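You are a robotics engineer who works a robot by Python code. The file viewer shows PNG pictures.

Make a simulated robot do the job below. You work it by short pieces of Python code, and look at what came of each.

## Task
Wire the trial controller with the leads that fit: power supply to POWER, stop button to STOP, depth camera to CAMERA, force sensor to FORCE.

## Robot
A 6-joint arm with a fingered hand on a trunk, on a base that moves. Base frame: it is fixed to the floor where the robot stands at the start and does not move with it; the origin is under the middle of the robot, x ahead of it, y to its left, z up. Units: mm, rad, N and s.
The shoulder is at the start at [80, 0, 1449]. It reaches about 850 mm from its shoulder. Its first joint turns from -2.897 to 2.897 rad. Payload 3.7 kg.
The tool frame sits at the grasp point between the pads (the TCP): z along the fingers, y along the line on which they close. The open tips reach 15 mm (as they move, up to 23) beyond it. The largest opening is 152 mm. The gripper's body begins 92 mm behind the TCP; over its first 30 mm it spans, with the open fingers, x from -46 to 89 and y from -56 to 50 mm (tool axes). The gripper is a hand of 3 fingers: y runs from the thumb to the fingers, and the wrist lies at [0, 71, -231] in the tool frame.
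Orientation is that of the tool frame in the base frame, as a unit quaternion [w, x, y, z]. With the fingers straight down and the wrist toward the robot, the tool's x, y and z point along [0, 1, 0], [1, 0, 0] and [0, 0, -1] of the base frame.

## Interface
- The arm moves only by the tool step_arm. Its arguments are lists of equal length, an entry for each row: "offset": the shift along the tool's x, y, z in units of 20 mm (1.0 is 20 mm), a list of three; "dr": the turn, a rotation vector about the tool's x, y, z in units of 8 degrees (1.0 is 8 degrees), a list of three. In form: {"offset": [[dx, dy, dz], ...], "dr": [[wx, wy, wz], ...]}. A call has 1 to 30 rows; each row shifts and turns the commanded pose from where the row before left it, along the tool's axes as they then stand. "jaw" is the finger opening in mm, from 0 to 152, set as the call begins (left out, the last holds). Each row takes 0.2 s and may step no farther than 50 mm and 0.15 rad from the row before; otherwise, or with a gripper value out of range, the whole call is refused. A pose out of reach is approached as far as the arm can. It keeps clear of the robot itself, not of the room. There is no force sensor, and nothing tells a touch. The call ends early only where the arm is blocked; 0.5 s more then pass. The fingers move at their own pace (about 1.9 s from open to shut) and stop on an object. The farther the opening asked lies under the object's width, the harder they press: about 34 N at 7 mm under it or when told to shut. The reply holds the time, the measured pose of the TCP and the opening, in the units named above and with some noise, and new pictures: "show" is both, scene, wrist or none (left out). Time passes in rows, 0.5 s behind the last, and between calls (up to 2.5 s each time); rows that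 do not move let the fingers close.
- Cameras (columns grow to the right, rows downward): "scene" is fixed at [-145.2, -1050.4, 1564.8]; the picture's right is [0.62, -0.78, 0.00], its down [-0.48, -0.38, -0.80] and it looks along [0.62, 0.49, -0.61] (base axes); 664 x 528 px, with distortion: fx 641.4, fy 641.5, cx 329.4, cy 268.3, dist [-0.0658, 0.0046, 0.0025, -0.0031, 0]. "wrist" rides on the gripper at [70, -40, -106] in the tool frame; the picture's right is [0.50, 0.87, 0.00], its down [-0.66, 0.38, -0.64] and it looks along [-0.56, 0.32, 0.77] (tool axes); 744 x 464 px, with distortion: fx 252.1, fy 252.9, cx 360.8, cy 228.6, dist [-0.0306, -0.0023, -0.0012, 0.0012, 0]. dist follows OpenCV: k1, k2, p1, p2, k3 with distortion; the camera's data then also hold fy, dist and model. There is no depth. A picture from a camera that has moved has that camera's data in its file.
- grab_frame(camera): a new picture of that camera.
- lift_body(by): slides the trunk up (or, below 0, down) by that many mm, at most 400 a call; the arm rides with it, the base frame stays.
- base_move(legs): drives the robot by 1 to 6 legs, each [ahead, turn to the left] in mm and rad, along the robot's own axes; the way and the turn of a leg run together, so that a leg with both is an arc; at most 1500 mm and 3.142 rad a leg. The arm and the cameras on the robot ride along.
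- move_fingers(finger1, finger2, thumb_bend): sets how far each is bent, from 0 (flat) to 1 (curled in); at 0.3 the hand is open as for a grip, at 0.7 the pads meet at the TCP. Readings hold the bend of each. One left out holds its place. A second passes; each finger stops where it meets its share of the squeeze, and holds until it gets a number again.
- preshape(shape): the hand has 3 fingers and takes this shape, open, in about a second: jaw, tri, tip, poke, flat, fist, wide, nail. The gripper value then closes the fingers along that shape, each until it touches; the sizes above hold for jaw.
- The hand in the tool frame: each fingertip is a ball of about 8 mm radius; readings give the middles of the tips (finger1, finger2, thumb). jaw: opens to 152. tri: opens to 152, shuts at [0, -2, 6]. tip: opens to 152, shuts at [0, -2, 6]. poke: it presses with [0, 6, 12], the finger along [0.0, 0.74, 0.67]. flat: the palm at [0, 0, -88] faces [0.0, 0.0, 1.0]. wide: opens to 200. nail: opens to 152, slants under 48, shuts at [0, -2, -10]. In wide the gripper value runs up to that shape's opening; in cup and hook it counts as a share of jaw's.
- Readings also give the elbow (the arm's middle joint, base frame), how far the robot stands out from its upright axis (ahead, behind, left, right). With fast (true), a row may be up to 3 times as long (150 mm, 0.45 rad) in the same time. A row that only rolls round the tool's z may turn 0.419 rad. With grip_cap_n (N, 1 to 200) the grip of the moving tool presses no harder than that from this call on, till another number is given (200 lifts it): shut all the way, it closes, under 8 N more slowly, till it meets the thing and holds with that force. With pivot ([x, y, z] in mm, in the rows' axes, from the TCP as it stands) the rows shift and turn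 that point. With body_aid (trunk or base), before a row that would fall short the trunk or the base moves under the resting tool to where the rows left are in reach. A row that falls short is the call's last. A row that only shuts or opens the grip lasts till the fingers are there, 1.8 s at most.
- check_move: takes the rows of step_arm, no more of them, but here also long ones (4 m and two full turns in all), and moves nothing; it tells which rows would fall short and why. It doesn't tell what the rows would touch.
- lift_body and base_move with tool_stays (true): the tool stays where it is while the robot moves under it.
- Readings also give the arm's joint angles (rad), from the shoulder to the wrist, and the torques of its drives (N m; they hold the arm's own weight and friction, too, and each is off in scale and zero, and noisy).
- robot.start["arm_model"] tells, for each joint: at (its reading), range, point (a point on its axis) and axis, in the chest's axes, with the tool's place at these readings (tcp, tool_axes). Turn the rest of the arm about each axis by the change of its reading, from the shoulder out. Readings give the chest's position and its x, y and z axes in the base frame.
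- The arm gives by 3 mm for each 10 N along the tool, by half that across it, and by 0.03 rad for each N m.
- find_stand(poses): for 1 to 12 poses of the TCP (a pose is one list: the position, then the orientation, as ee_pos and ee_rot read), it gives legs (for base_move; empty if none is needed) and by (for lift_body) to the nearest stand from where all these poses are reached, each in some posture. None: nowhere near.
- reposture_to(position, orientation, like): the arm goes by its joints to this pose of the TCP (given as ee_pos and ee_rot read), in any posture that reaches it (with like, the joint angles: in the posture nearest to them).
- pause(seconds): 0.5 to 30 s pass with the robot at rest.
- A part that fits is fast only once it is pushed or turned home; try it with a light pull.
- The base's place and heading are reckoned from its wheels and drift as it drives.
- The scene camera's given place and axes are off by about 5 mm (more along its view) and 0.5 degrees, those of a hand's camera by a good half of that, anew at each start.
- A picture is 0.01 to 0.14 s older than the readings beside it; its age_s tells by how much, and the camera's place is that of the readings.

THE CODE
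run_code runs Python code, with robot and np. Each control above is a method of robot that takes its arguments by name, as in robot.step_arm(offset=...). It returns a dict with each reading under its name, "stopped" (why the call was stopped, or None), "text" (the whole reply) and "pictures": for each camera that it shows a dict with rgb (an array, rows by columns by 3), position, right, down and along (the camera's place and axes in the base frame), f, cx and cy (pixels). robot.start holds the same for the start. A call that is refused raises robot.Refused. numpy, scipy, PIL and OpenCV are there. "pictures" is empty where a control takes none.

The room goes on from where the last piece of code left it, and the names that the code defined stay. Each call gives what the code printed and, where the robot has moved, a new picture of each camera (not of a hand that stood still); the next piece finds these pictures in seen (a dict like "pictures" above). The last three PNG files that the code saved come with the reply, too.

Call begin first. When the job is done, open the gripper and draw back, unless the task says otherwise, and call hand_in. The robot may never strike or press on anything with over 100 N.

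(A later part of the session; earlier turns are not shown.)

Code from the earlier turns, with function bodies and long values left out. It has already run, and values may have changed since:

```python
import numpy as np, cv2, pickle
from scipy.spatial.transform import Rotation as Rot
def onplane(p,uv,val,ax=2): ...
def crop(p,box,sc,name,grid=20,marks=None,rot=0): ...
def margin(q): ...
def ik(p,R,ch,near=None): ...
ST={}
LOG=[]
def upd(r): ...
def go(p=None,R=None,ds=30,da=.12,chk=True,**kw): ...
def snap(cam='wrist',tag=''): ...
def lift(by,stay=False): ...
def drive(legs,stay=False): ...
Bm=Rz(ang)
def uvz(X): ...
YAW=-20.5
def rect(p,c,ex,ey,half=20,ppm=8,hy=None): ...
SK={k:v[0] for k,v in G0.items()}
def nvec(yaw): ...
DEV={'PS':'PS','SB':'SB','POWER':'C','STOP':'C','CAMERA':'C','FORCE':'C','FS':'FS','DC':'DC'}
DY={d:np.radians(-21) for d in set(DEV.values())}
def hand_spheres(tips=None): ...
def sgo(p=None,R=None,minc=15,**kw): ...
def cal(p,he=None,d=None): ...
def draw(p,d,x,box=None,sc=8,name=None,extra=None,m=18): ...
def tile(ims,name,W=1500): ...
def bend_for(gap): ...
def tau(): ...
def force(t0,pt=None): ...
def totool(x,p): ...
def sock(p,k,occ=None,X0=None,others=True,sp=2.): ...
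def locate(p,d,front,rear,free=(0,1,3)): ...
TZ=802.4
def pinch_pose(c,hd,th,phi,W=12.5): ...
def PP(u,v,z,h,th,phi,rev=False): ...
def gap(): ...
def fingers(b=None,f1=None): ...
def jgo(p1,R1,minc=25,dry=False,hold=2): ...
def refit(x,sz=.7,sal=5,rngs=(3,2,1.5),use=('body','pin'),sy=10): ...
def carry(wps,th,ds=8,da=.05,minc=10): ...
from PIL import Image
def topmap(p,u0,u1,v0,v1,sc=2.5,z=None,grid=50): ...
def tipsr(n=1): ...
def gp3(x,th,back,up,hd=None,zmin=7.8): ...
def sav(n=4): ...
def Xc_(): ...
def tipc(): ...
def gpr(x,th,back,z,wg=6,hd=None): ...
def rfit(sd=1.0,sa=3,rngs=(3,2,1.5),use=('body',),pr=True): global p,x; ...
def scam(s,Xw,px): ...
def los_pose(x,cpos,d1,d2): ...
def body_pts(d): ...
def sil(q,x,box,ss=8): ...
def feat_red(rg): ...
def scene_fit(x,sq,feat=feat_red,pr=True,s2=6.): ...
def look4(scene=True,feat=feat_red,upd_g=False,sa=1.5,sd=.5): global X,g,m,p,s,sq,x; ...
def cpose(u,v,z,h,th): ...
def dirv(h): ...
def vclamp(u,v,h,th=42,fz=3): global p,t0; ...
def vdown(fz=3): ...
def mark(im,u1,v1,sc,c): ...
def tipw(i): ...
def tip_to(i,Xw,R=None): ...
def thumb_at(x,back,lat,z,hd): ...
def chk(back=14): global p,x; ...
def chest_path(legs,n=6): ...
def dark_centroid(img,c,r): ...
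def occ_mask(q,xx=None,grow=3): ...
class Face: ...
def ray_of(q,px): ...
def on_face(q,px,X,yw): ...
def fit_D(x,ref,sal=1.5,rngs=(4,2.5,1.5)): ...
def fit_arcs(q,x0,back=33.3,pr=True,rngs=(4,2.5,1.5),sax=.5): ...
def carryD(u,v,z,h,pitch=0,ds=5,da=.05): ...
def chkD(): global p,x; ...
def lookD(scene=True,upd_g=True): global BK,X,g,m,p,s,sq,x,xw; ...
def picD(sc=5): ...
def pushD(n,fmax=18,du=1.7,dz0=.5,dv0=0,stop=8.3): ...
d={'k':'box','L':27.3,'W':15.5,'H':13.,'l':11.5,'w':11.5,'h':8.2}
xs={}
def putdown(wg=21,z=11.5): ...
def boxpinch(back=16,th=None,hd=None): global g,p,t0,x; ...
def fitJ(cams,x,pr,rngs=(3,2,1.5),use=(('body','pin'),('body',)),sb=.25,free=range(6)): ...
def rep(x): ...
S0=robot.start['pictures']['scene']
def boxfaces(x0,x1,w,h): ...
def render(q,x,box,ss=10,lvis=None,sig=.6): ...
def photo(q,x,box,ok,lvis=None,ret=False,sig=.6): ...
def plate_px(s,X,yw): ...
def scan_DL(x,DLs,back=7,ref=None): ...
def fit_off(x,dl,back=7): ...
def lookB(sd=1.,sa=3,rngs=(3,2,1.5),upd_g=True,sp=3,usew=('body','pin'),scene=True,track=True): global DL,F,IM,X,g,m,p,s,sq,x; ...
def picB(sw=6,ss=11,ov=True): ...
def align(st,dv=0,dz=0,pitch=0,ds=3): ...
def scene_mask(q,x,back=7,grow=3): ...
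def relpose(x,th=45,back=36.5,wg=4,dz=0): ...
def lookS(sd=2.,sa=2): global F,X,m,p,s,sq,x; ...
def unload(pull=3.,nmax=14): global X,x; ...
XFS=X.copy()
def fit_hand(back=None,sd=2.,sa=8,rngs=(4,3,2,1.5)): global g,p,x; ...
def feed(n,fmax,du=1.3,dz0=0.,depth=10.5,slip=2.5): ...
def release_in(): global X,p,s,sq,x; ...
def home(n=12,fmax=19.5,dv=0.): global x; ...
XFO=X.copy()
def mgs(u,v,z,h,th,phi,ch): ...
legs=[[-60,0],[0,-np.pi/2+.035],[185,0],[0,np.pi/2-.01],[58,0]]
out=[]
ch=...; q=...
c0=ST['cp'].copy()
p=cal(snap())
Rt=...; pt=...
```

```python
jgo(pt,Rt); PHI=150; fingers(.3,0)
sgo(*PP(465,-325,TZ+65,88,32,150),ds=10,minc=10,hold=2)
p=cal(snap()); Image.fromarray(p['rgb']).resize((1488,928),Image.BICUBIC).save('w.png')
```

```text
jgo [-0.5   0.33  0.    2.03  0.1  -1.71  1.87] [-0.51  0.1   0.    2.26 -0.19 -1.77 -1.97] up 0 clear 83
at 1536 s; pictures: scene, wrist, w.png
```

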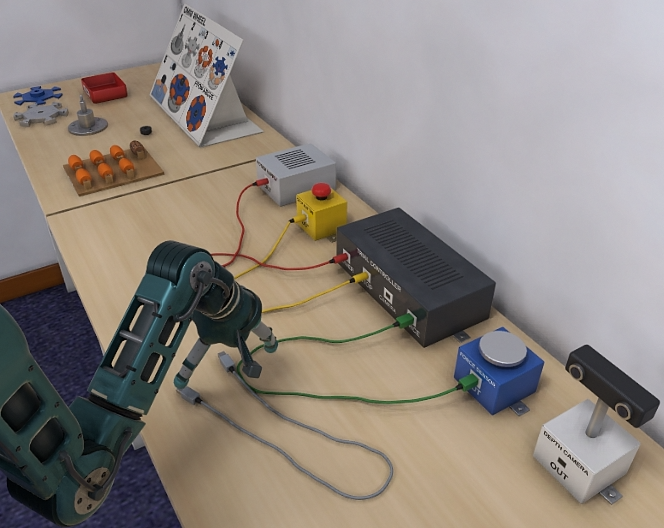

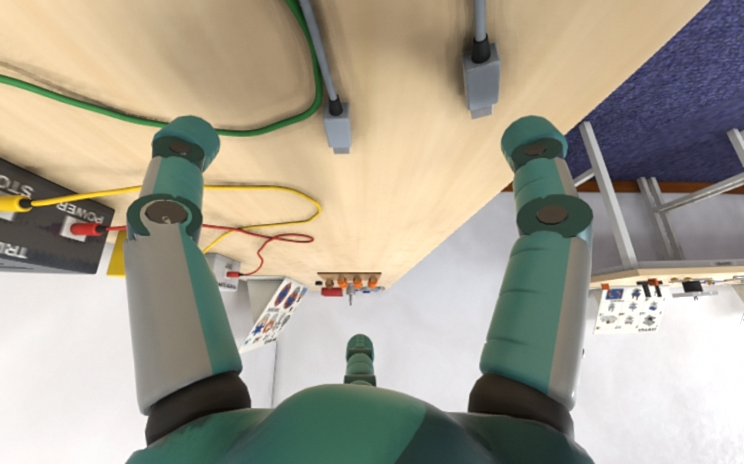

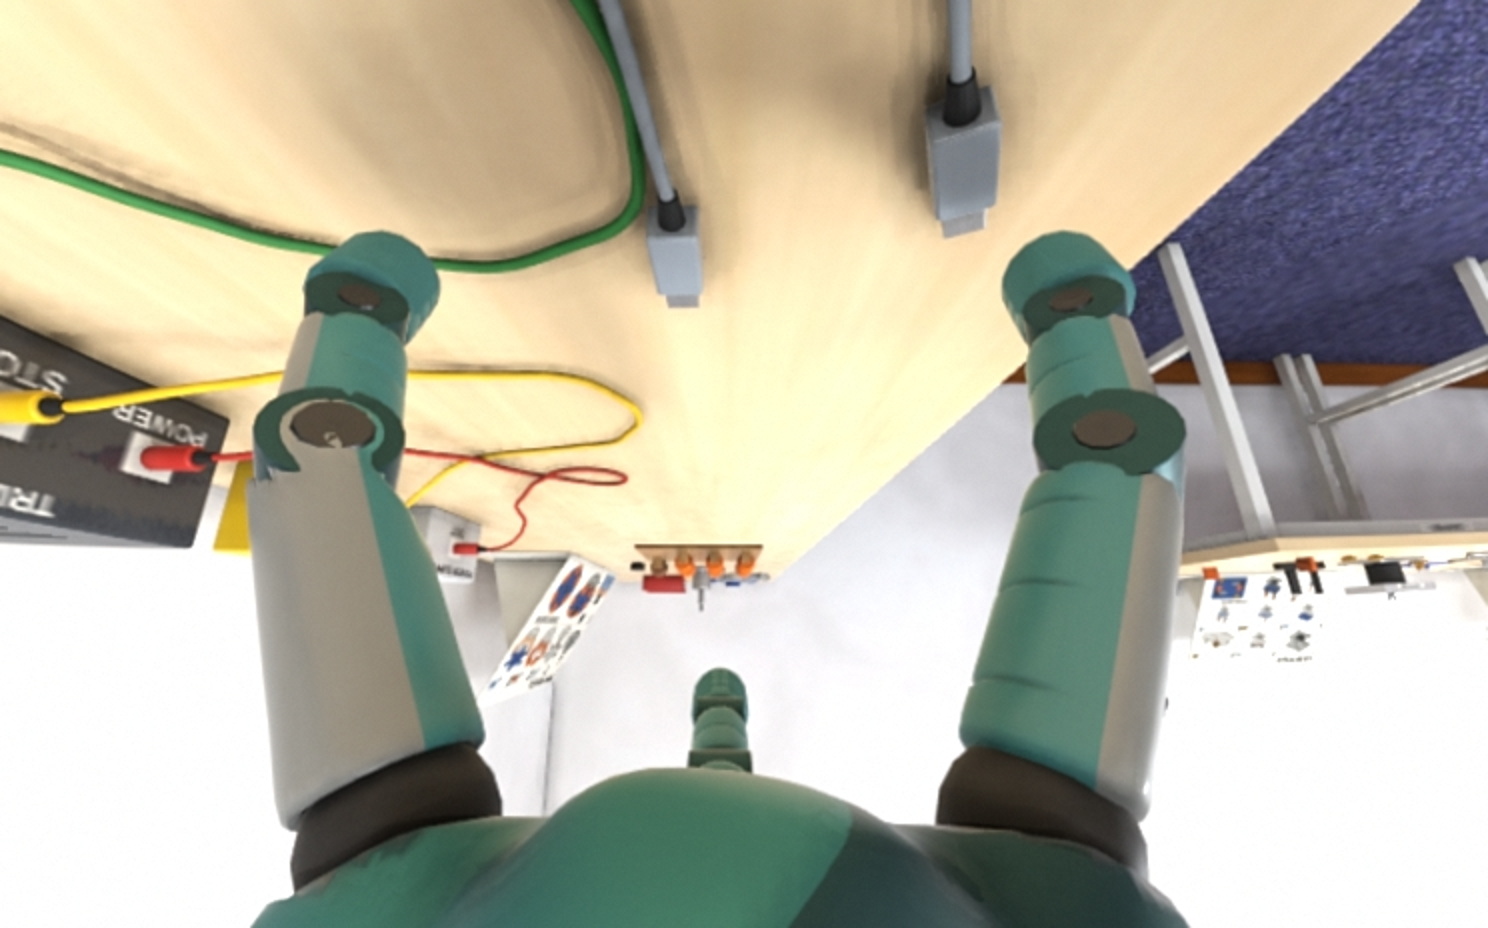

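```python
LW['body']=.03; LW['pin']=.03
xs['y1']=locate(p,d,(340,140),(336,113)); xs['y2']=locate(p,d,(483,96),(481,58))
tile([draw(p,d,xs['y1'],sc=8,m=16),draw(p,d,xs['y2'],sc=7,m=14),topmap(p,370,560,-420,-250,sc=4)],'a.png'); print(uvz(p['position']))
```

```text
fit n [[65, 18]] med res 0.17 px
[ 479.5 -303.5  807.4] yaw 89.0 pitch 0.0 roll 0.0
  fit n [[86, 27]] med res 0.13 px
[ 395.6 -336.8  807.4] yaw 112.6 pitch 0.0 roll 0.0
[ 458.6 -450.3  920.9]
at 1536 s; pictures: a.png
```

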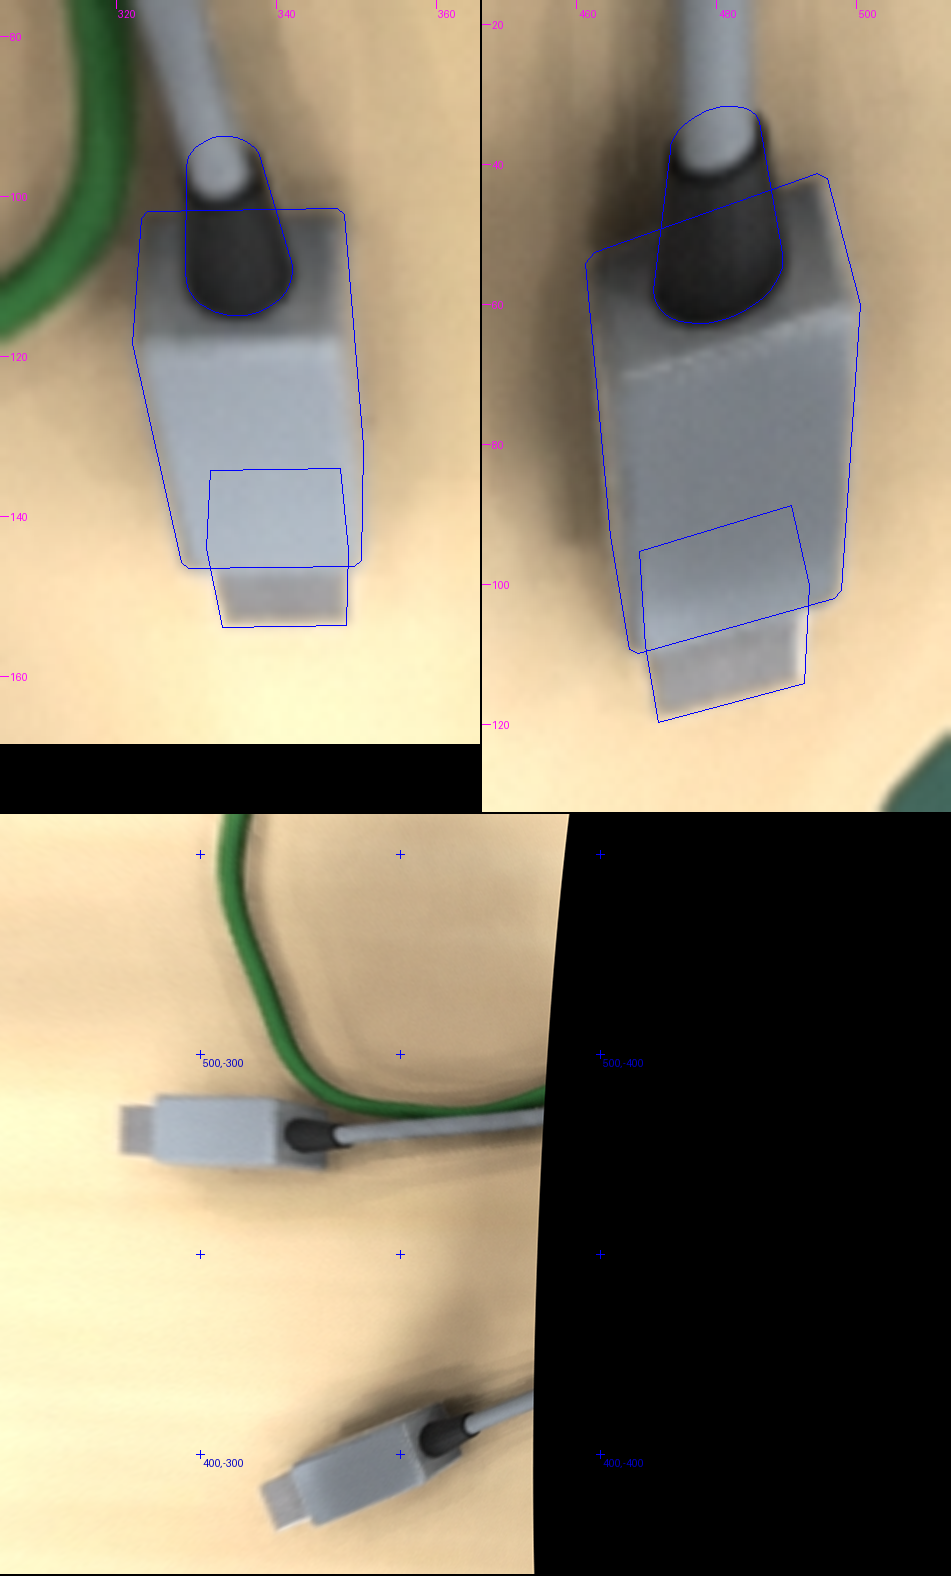

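```python
x=xs['y1'].copy(); TH=30
fingers(bend_for(22)); print(gap(),tipsr())
sgo(*gp3(x,TH,7,16),ds=6,minc=3,hold=2); p=cal(snap()); x=refit(x,sal=2,sy=3); t0=tau()
tile([draw(p,d,x,box=(290,90,440,240),sc=6)],'a.png')
```

```text
29.7 ([(24.0, -0.5, 5.6), (114.1, -0.1, -11.6), (28.9, 0.1, 9.1)], [0.62, 0.0, 0.62])
[ 479.5 -302.   806.9] yaw 89.3 pitch 0.0 roll 0.0 [70, 18] tips [[-10.3, 20.5, 14.6], [-11.7, -20.5, 14.7]]
at 1540 s; pictures: scene, wrist, a.png
```

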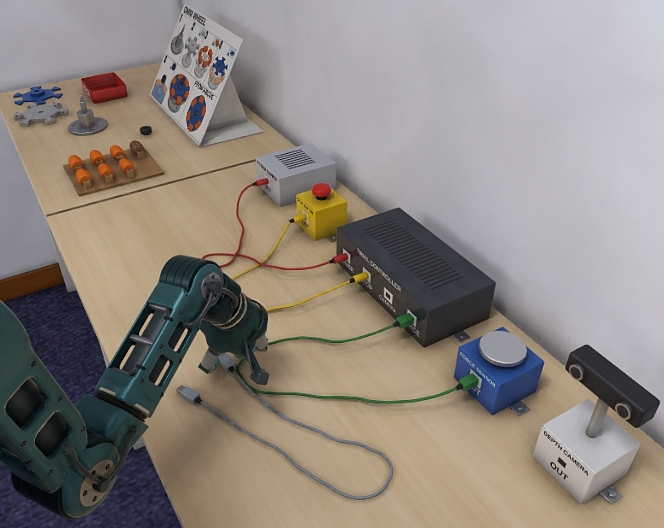

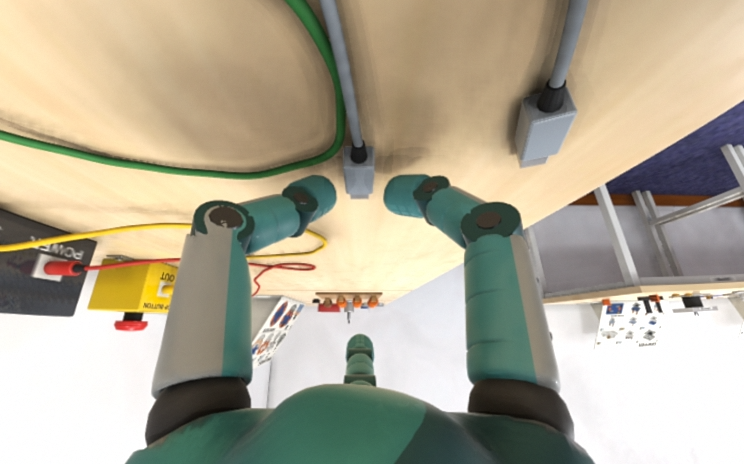

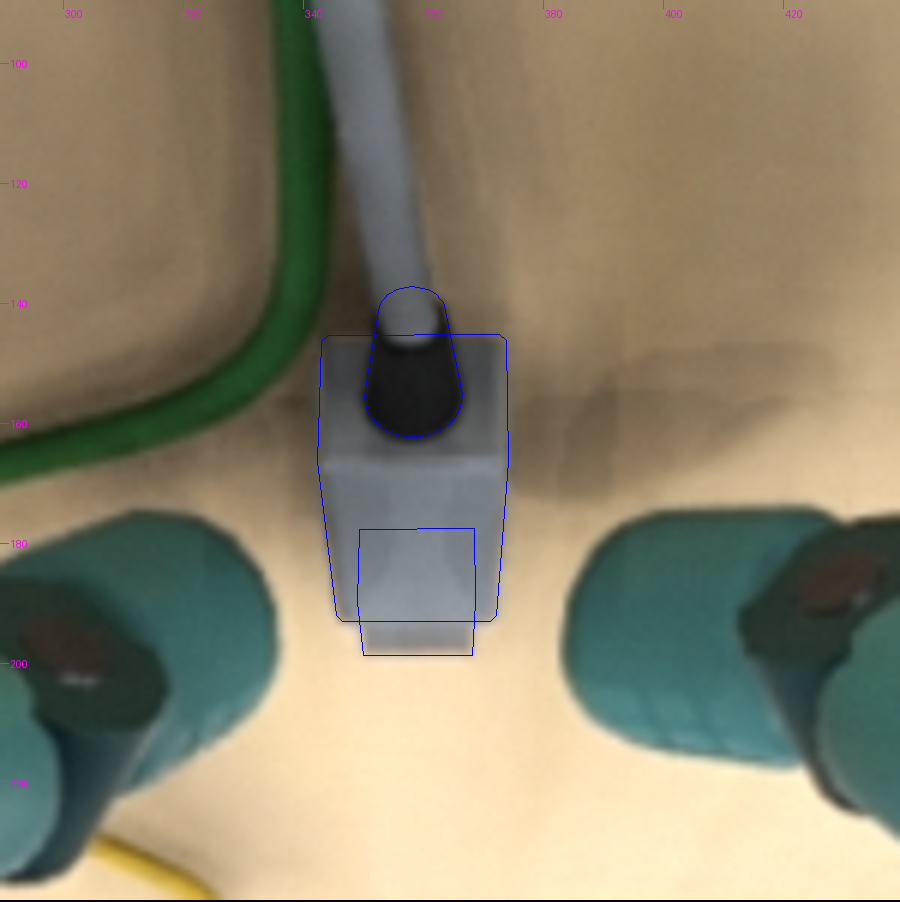

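```python
fingers(bend_for(20.5)); print(gap())
for up in (9,5.5,4):
    go(*gp3(x,TH,7,up),ds=2,hold=2); F=force(t0); print(up,F)
    if F[2]>3: break
go(ST['cp']-nvec(x[3])*7+[0,0,.5*(F[2]>1.5)],ds=1.5,hold=2); print(force(t0))
p=cal(snap()); x=refit(x,sal=2,sy=3)
tile([draw(p,d,x,box=(290,110,440,260),sc=6)],'a.png')
```

```text
22.5
9 [ 0.7  0.4 -1. ]
5.5 [-0.1 -0.3  1. ]
4 [-0.1 -0.4  2. ]
[-0.2  0.2  1.8]
[ 478.6 -302.3  805.9] yaw 89.5 pitch 0.0 roll 0.0 [65, 16] tips [[-15.8, 18.5, 3.7], [-16.2, -20.1, 4.4]]
at 1546 s; pictures: scene, wrist, a.png
```

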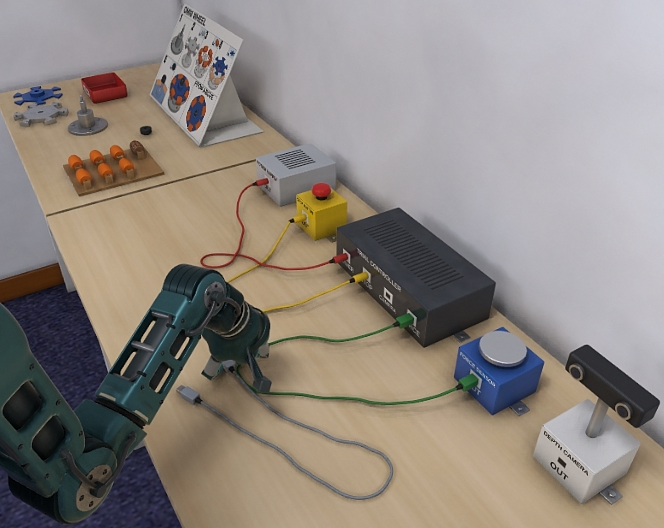

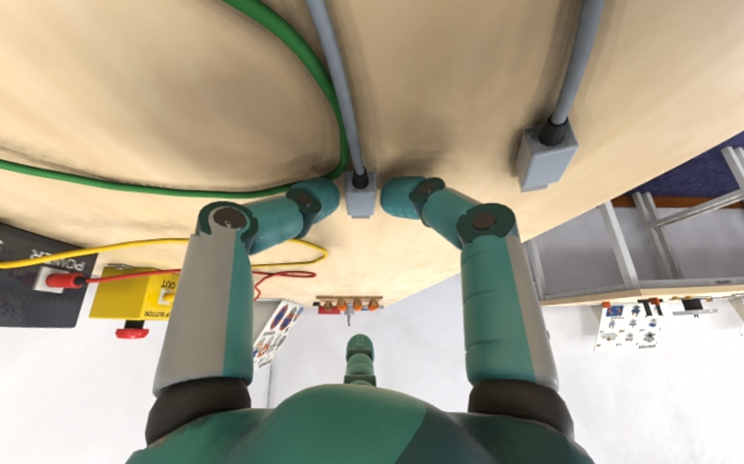

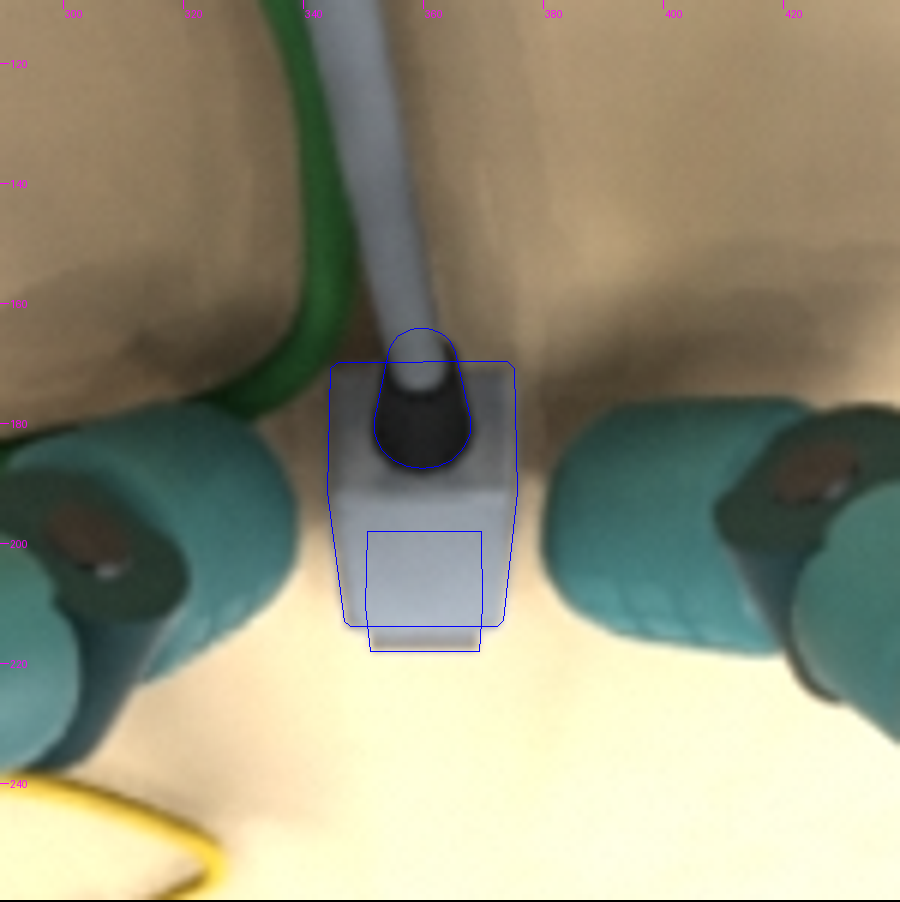

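```python
fingers(bend_for(17.5)); print(gap(),force(t0))
go(ST['cp']+[0,0,-1.5]-nvec(x[3])*1.5,ds=1,hold=2,grip_cap_n=12); print(force(t0))
fingers(.73); upd(robot.pause(seconds=.5)); print(gap(),force(t0),tipsr())
p=cal(snap()); x=refit(x,sz=1.,sal=2,sy=3); g=totool(x,p); PBOX=(310,130,420,240); BACK=16
ims=[draw(p,d,x,PBOX,5)]
if 10.5<gap()<14.5:
    go(ST['cp']+[0,0,8],ds=2,hold=2); ims.append(chk(BACK))
tile(ims,'a.png')
```

```text
17.2 [-0.2 -0.6  1.2]
[1.1 0.8 4. ]
13.7 [ 0.9 -2.4  6.2] ([(19.0, 0.8, 8.1), (114.1, -0.1, -11.6), (14.8, 0.1, 9.0)], [0.64, 0.0, 0.69])
[ 475.6 -299.5  805. ] yaw 94.0 pitch 0.0 roll 0.0 [19, 15] tips [[-16.1, 14.3, 3.0], [-16.9, -15.4, 2.9]]
[ 473.9 -299.3  812.2] yaw 97.7 pitch -0.6 roll -3.0 [[-17.1, 14.1, 3.6], [-17.6, -14.3, 4.2]] 12.4
at 1552 s; pictures: scene, wrist, a.png
```

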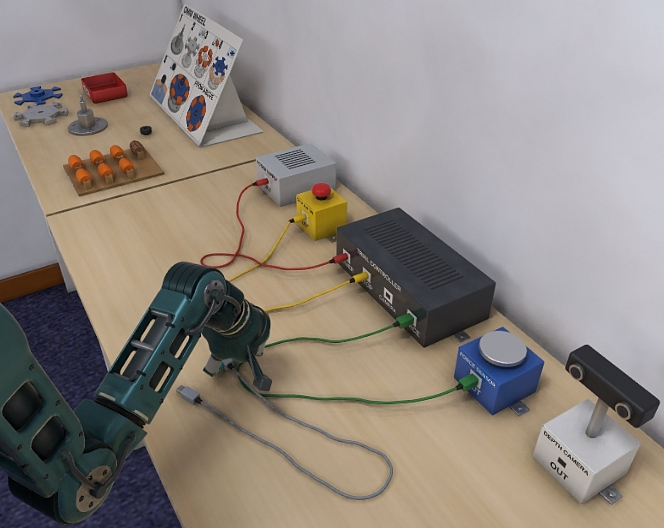

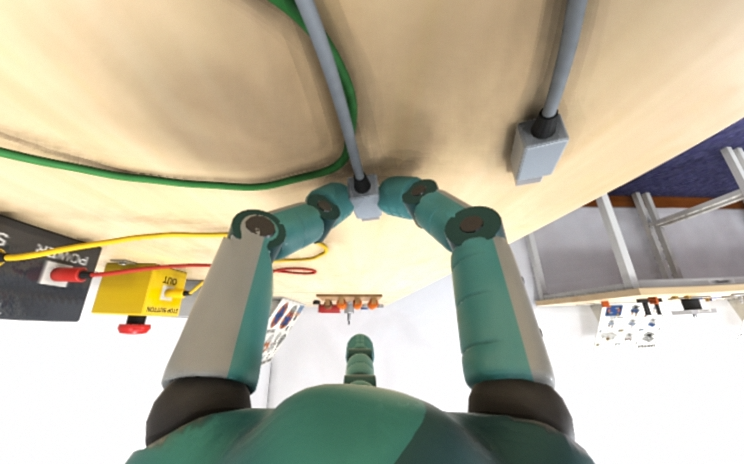

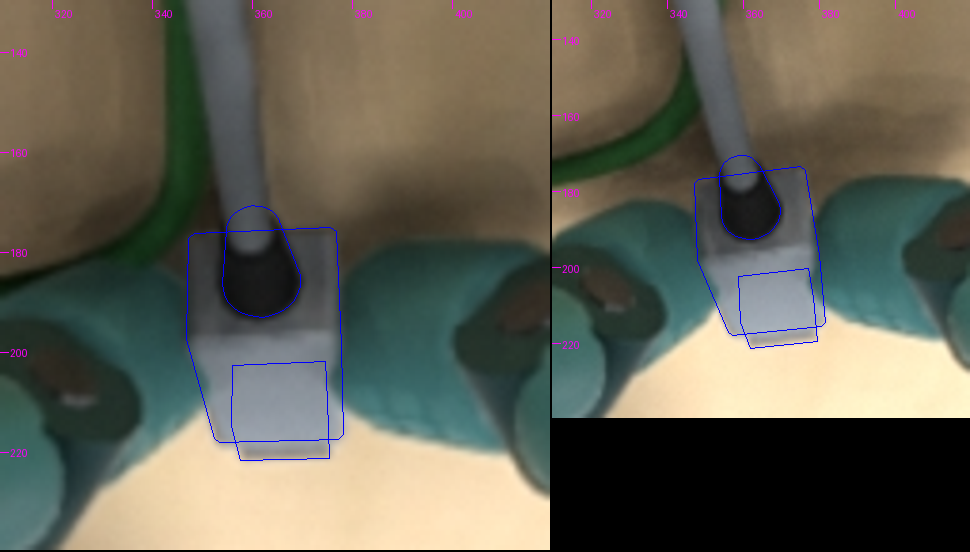

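```python
g=totool(x,p)
carry([(482,-318,TZ+35,88),(520,-340,TZ+48,65)],TH,minc=3); ims=[chk(BACK)]; g=totool(x,p)
carry([(575,-420,TZ+52,42)],TH,minc=3); ims.append(chk(BACK)); g=totool(x,p)
s=sav(1); tile(ims+[topmap(s,300,850,-800,-200,sc=1.6)],'a.png',W=1900)
```

```text
[ 522.9 -321.   843.3] yaw 72.7 pitch -0.2 roll -5.5 [[-17.6, 13.9, 4.2], [-17.7, -14.5, 3.6]] 12.4
[ 585.3 -403.2  847.3] yaw 50.0 pitch 0.2 roll -5.9 [[-17.8, 13.8, 4.5], [-18.1, -14.6, 3.7]] 12.4
at 1559 s; pictures: scene, wrist, a.png
```

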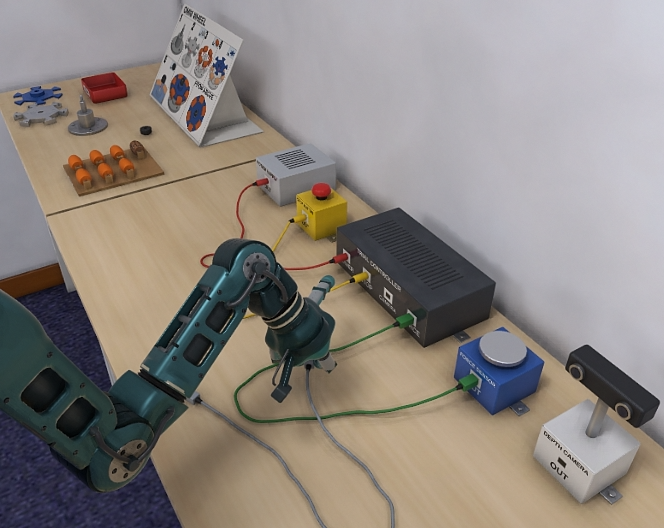

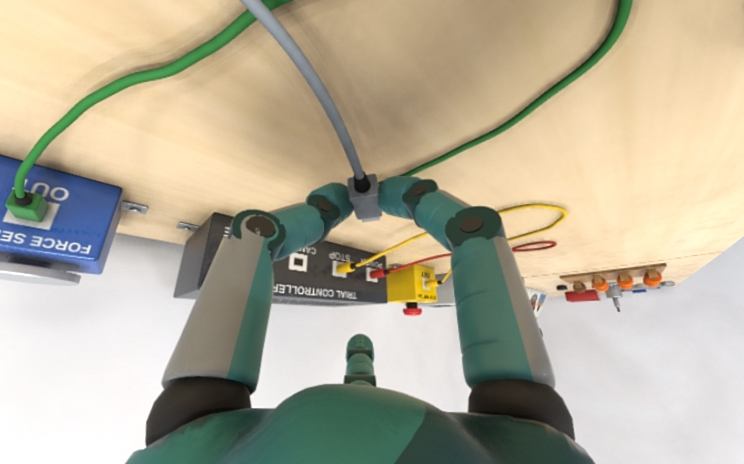

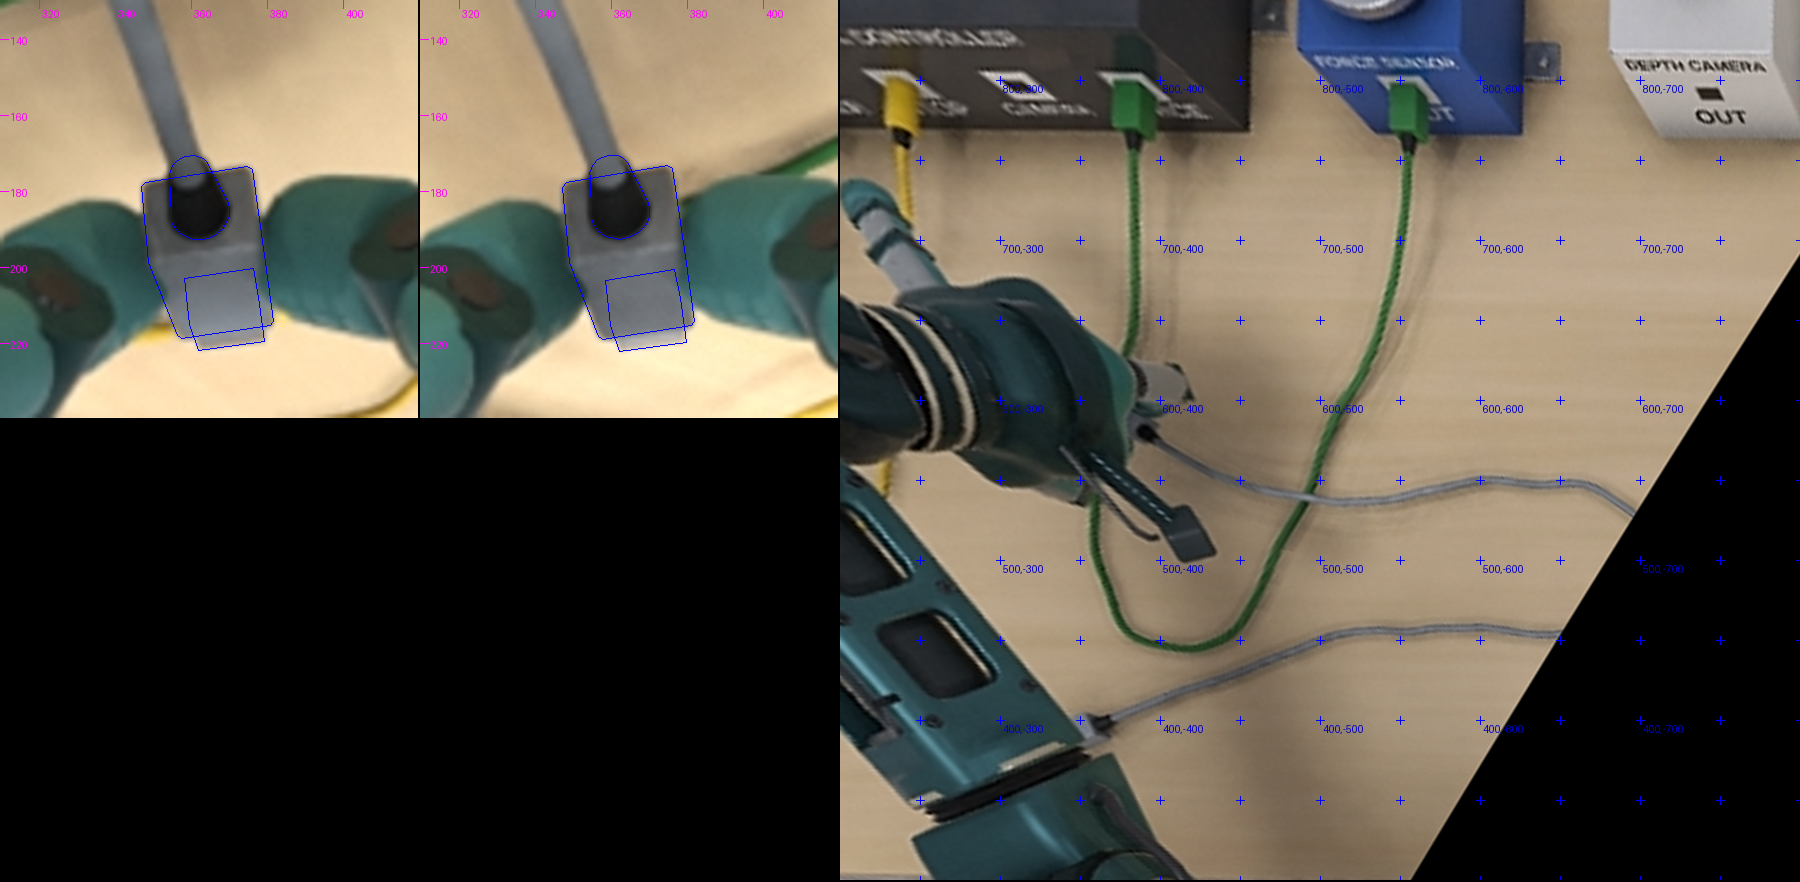

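```python
q=[cal(q) for q in LOG[-9:]]; q=[a for a in q if abs(uvz(a['cp'])[0]-604)<25 and a['cp'][2]>900][-1]
print(uvz(onplane(q,[(528,236),(465,388),(430,393)],TZ)))
tile([topmap(q,250,900,-1050,-300,sc=1.2)],'a.png')
```

```text
[[ 676.9 -944.2  800.9]
 [ 301.7 -928.5  800.9]
 [ 319.7 -782.9  800.9]]
at 1559 s; pictures: a.png
```

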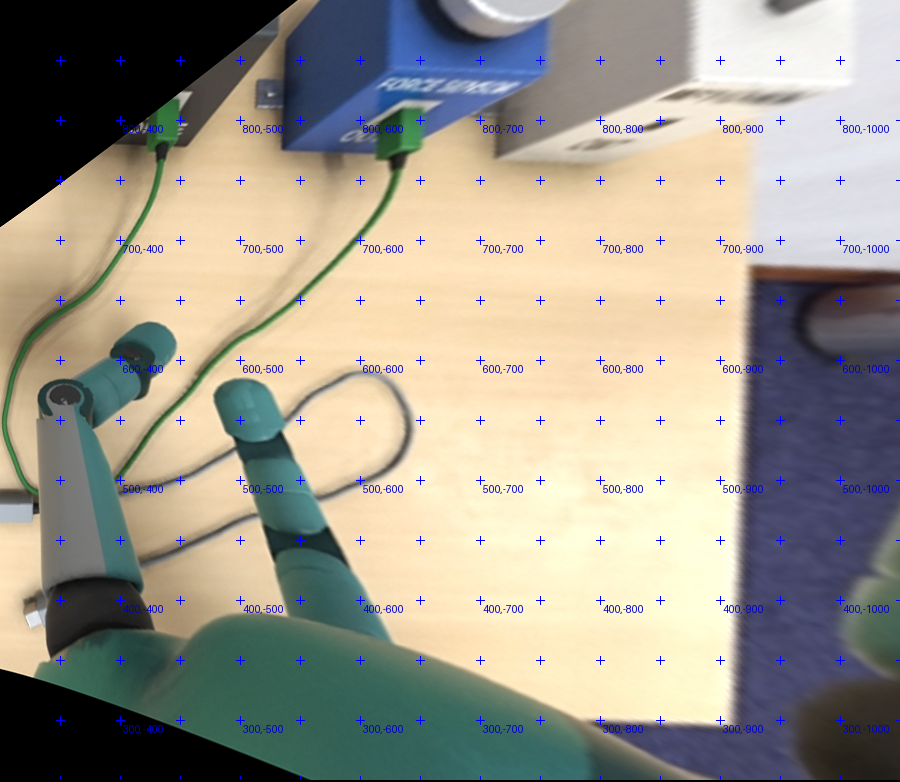

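```python
carry([(630,-510,TZ+56,25),(660,-610,TZ+56,10)],TH,minc=3); ims=[chk(BACK)]; g=totool(x,p); print(force(t0))
s=sav(1); tile(ims+[topmap(s,300,850,-800,-200,sc=1.6)],'a.png',W=1900)
```

```text
[ 677.5 -601.3  854.5] yaw 17.9 pitch 9.2 roll -7.0 [[-17.6, 13.8, 4.3], [-17.4, -14.5, 2.9]] 12.4
[ 1.8  0.9 -2.4]
at 1566 s; pictures: scene, wrist, a.png
```

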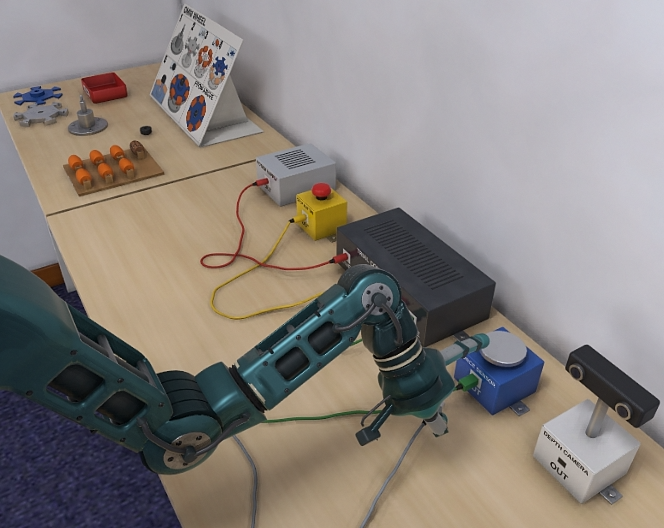

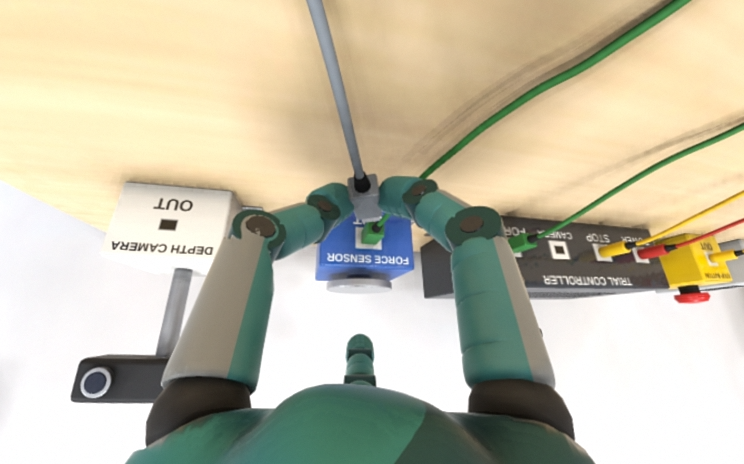

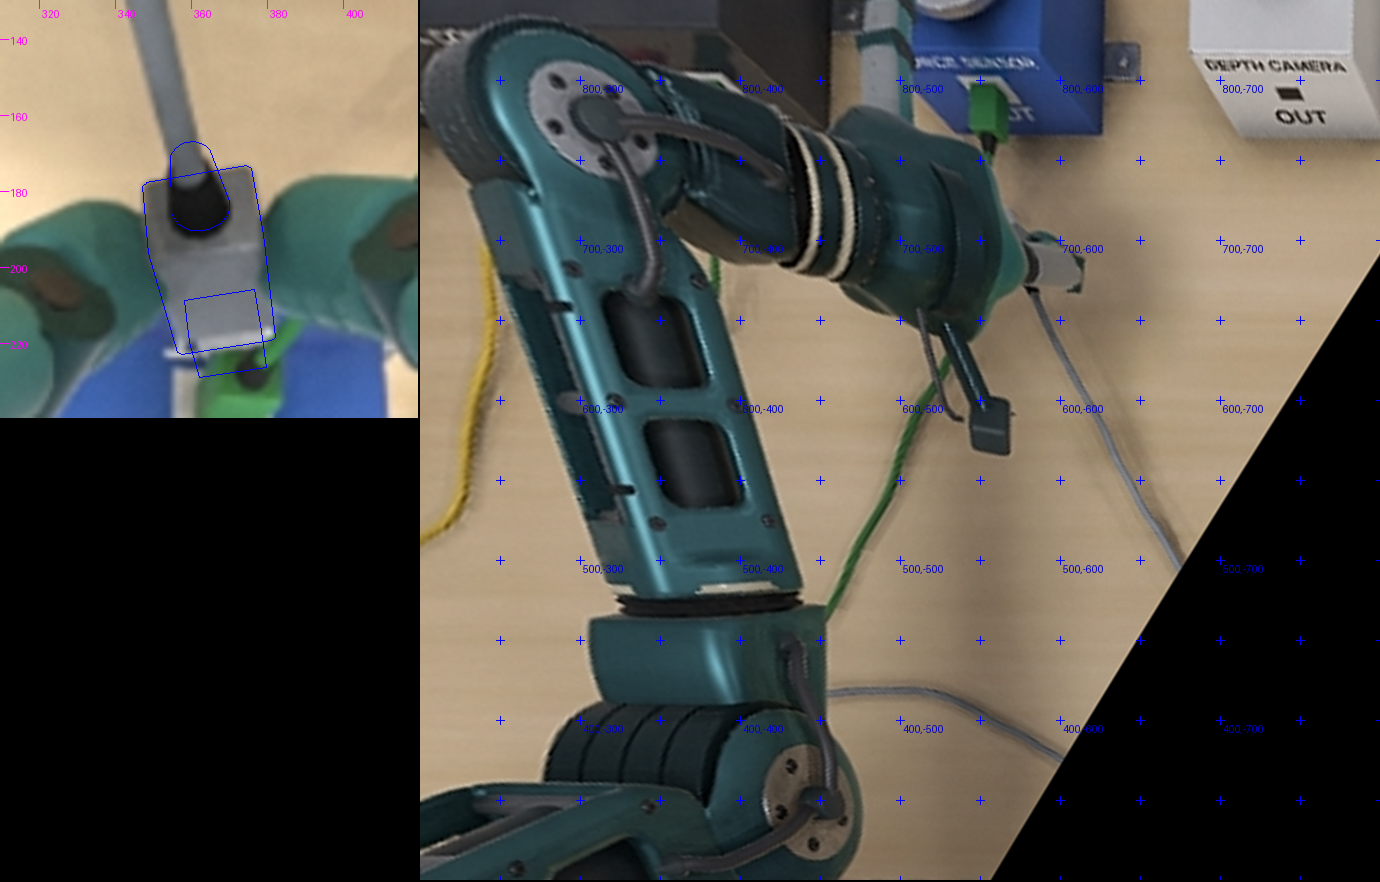

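```python
carry([(662,-690,TZ+48,-2),(660,-745,TZ+25,-12)],TH,minc=5); ims=[chk(BACK)]; g=totool(x,p)
putdown(22,12.); fingers(.45)
p=cal(snap()); x[2]=TZ+6.5; x[4:]=0; ims.append(draw(p,d,x,(290,70,440,220),4))
s=sav(1); tile(ims+[topmap(s,300,850,-800,-200,sc=1.2)],'a.png',W=1900)
```

```text
[ 679.7 -743.5  820.5] yaw -4.1 pitch 1.2 roll -6.0 [[-17.9, 13.8, 4.6], [-18.1, -14.6, 3.7]] 12.4
open 25.7
at 1579 s; pictures: scene, wrist, a.png
```

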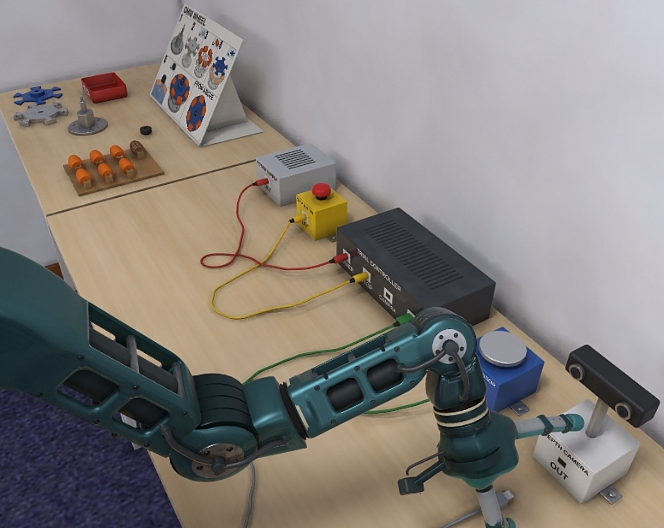

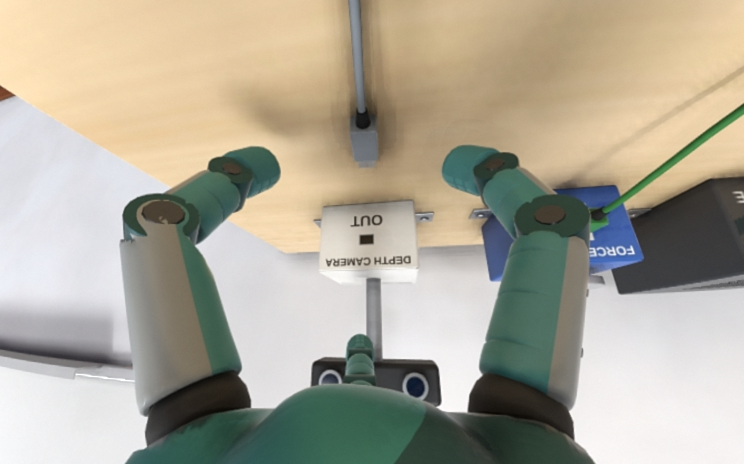

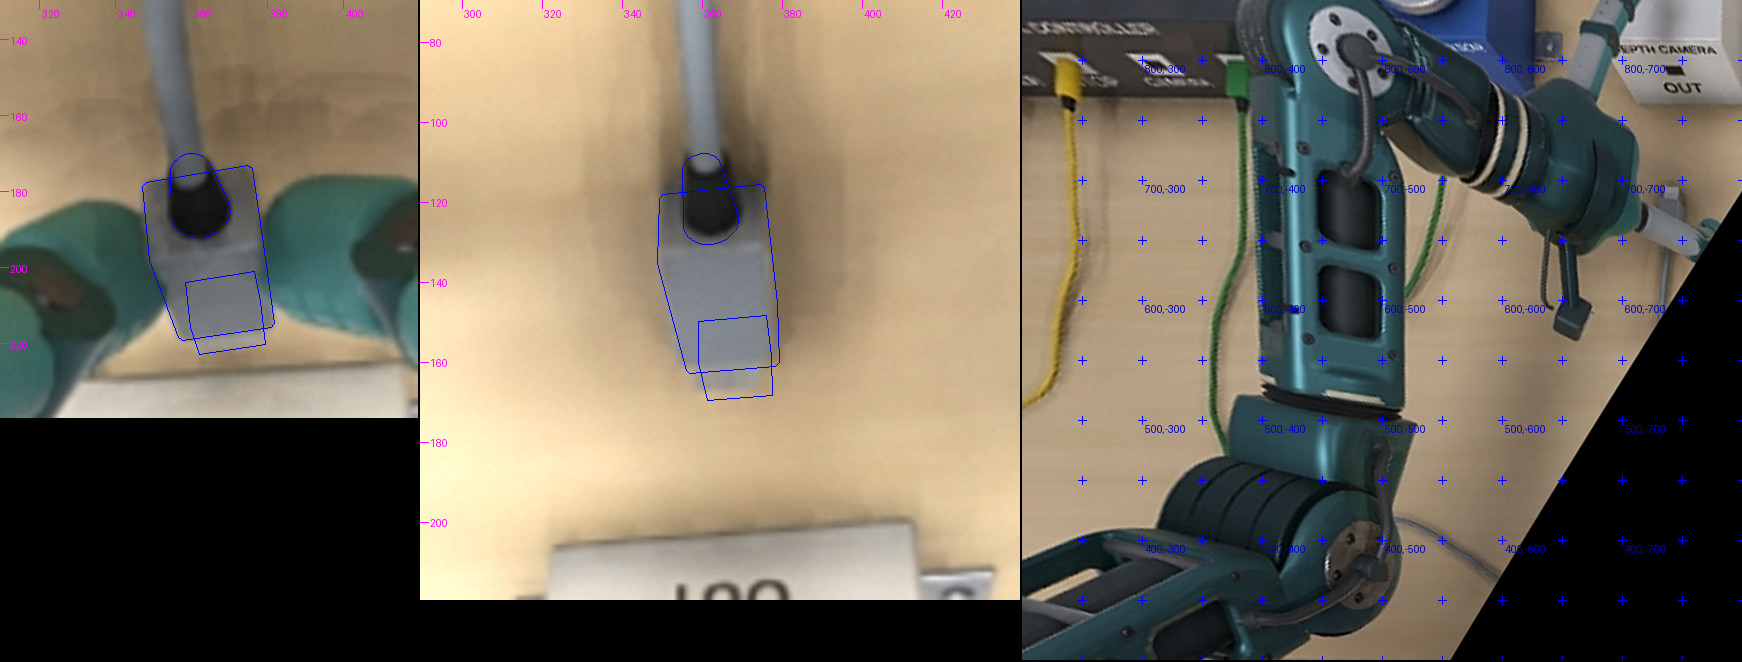

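```python
x=refit(x,rngs=(4,3,2,1.5)); xs['y1']=x.copy()
k='DC'; yw=DY[DEV[k]]; print(np.degrees(yw)-YAW)
hp=dark_centroid(p['rgb'],(366.5,239.5),9); pD1=(p,hp); X=on_face(p,hp,SK[k]+(XFS-SK['FS']),yw); print(hp,uvz(X))
HP=dark_centroid(S0['rgb'],(562,462.5),6); print(HP)
def tipf(b):
    r=np.interp(b,[0,.3,.45,.6,.66],[114.2,84,56.5,27,16]); z=np.interp(b,[0,.3,.45,.6,.66],[-12.4,6,6,6,6]); return [r*np.cos(np.radians(30)),r*np.sin(np.radians(30)),z]
def clrDC(pt,Rt,tips):
    C,rad=hand_spheres(tips); U=(pt+C@Rt.T-X)@np.c_[nvec(yw),np.cross([0,0,1],nvec(yw)),[0,0,1.]]; o=[]
    for b in ((0,95,-52,52,-45,30),(40,62,-11,11,0,110),(28,68,-62,62,104,138)):
        dd=np.linalg.norm(np.c_[np.maximum(0,np.maximum(b[0]-U[:,0],U[:,0]-b[1])),np.maximum(0,np.maximum(b[2]-U[:,1],U[:,1]-b[3])),np.maximum(0,np.maximum(b[4]-U[:,2],U[:,2]-b[5]))],axis=1)-rad
        dd[[7,8,14,15]]=99; o.append(int(dd.min()))
    return o
PHI=30
for th in (40,45,50,55):
  for roll in (0,-28):
    c=X-nvec(yw)*(4+18); pt,Rt=pinch_pose(c,yw,th,30,14); M=Rot.from_rotvec(nvec(yw)*np.radians(roll)).as_matrix(); pt=c+M@(pt-c); Rt=M@Rt
    print(th,roll,[(b,clrDC(pt,Rt,[tipf(b),[-14,8,6],[0,-16,6]])) for b in (0,.15,.3,.4,.45,.5)])
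PHI=150
tile([Image.fromarray(np.clip(rect(p,X,-np.cross([0,0,1],nvec(yw)),np.array([0,0,-1.]),70,5,150),0,255).astype(np.uint8)),crop(S0,(520,330,664,510),5,None)],'a.png')
```

```text
[ 678.1 -744.5  807.1] yaw -7.4 pitch 0.0 roll 0.0 [70, 19] tips [[-31.0, 46.2, 36.6], [-38.1, -49.2, 36.2]]
-1.1628072028807068
[366.19  238.985] [ 765.7 -761.7  839. ]
[561.37  462.144]
40 0 [(0, [31, -9, -7]), (0.15, [31, -9, 4]), (0.3, [20, -8, 15]), (0.4, [9, -3, 22]), (0.45, [3, 3, 23]), (0.5, [-3, 11, 25])]
40 -28 [(0, [31, 24, 4]), (0.15, [28, 16, 15]), (0.3, [13, 8, 23]), (0.4, [3, 4, 28]), (0.45, [-1, 6, 29]), (0.5, [-7, 12, 30])]
45 0 [(0, [33, -8, -8]), (0.15, [33, -8, 3]), (0.3, [26, -8, 15]), (0.4, [13, 1, 26]), (0.45, [7, 7, 30]), (0.5, [0, 14, 31])]
45 -28 [(0, [33, 27, 2]), (0.15, [33, 19, 13]), (0.3, [19, 11, 24]), (0.4, [7, 8, 33]), (0.45, [2, 10, 35]), (0.5, [-4, 15, 36])]
50 0 [(0, [34, -8, -8]), (0.15, [34, -8, 2]), (0.3, [32, -5, 16]), (0.4, [18, 5, 28]), (0.45, [11, 11, 35]), (0.5, [3, 18, 38])]
50 -28 [(0, [34, 30, 0]), (0.15, [34, 21, 13]), (0.3, [23, 13, 24]), (0.4, [11, 12, 36]), (0.45, [5, 15, 40]), (0.5, [-1, 19, 42])]
55 0 [(0, [35, -1, -8]), (0.15, [35, 0, 2]), (0.3, [35, 0, 15]), (0.4, [22, 11, 31]), (0.45, [14, 16, 38]), (0.5, [6, 21, 44])]
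55 -28 [(0, [35, 33, -2]), (0.15, [35, 25, 12]), (0.3, [28, 17, 24]), (0.4, [15, 17, 38]), (0.45, [8, 19, 44]), (0.5, [1, 23, 49])]
at 1579 s; pictures: a.png
```

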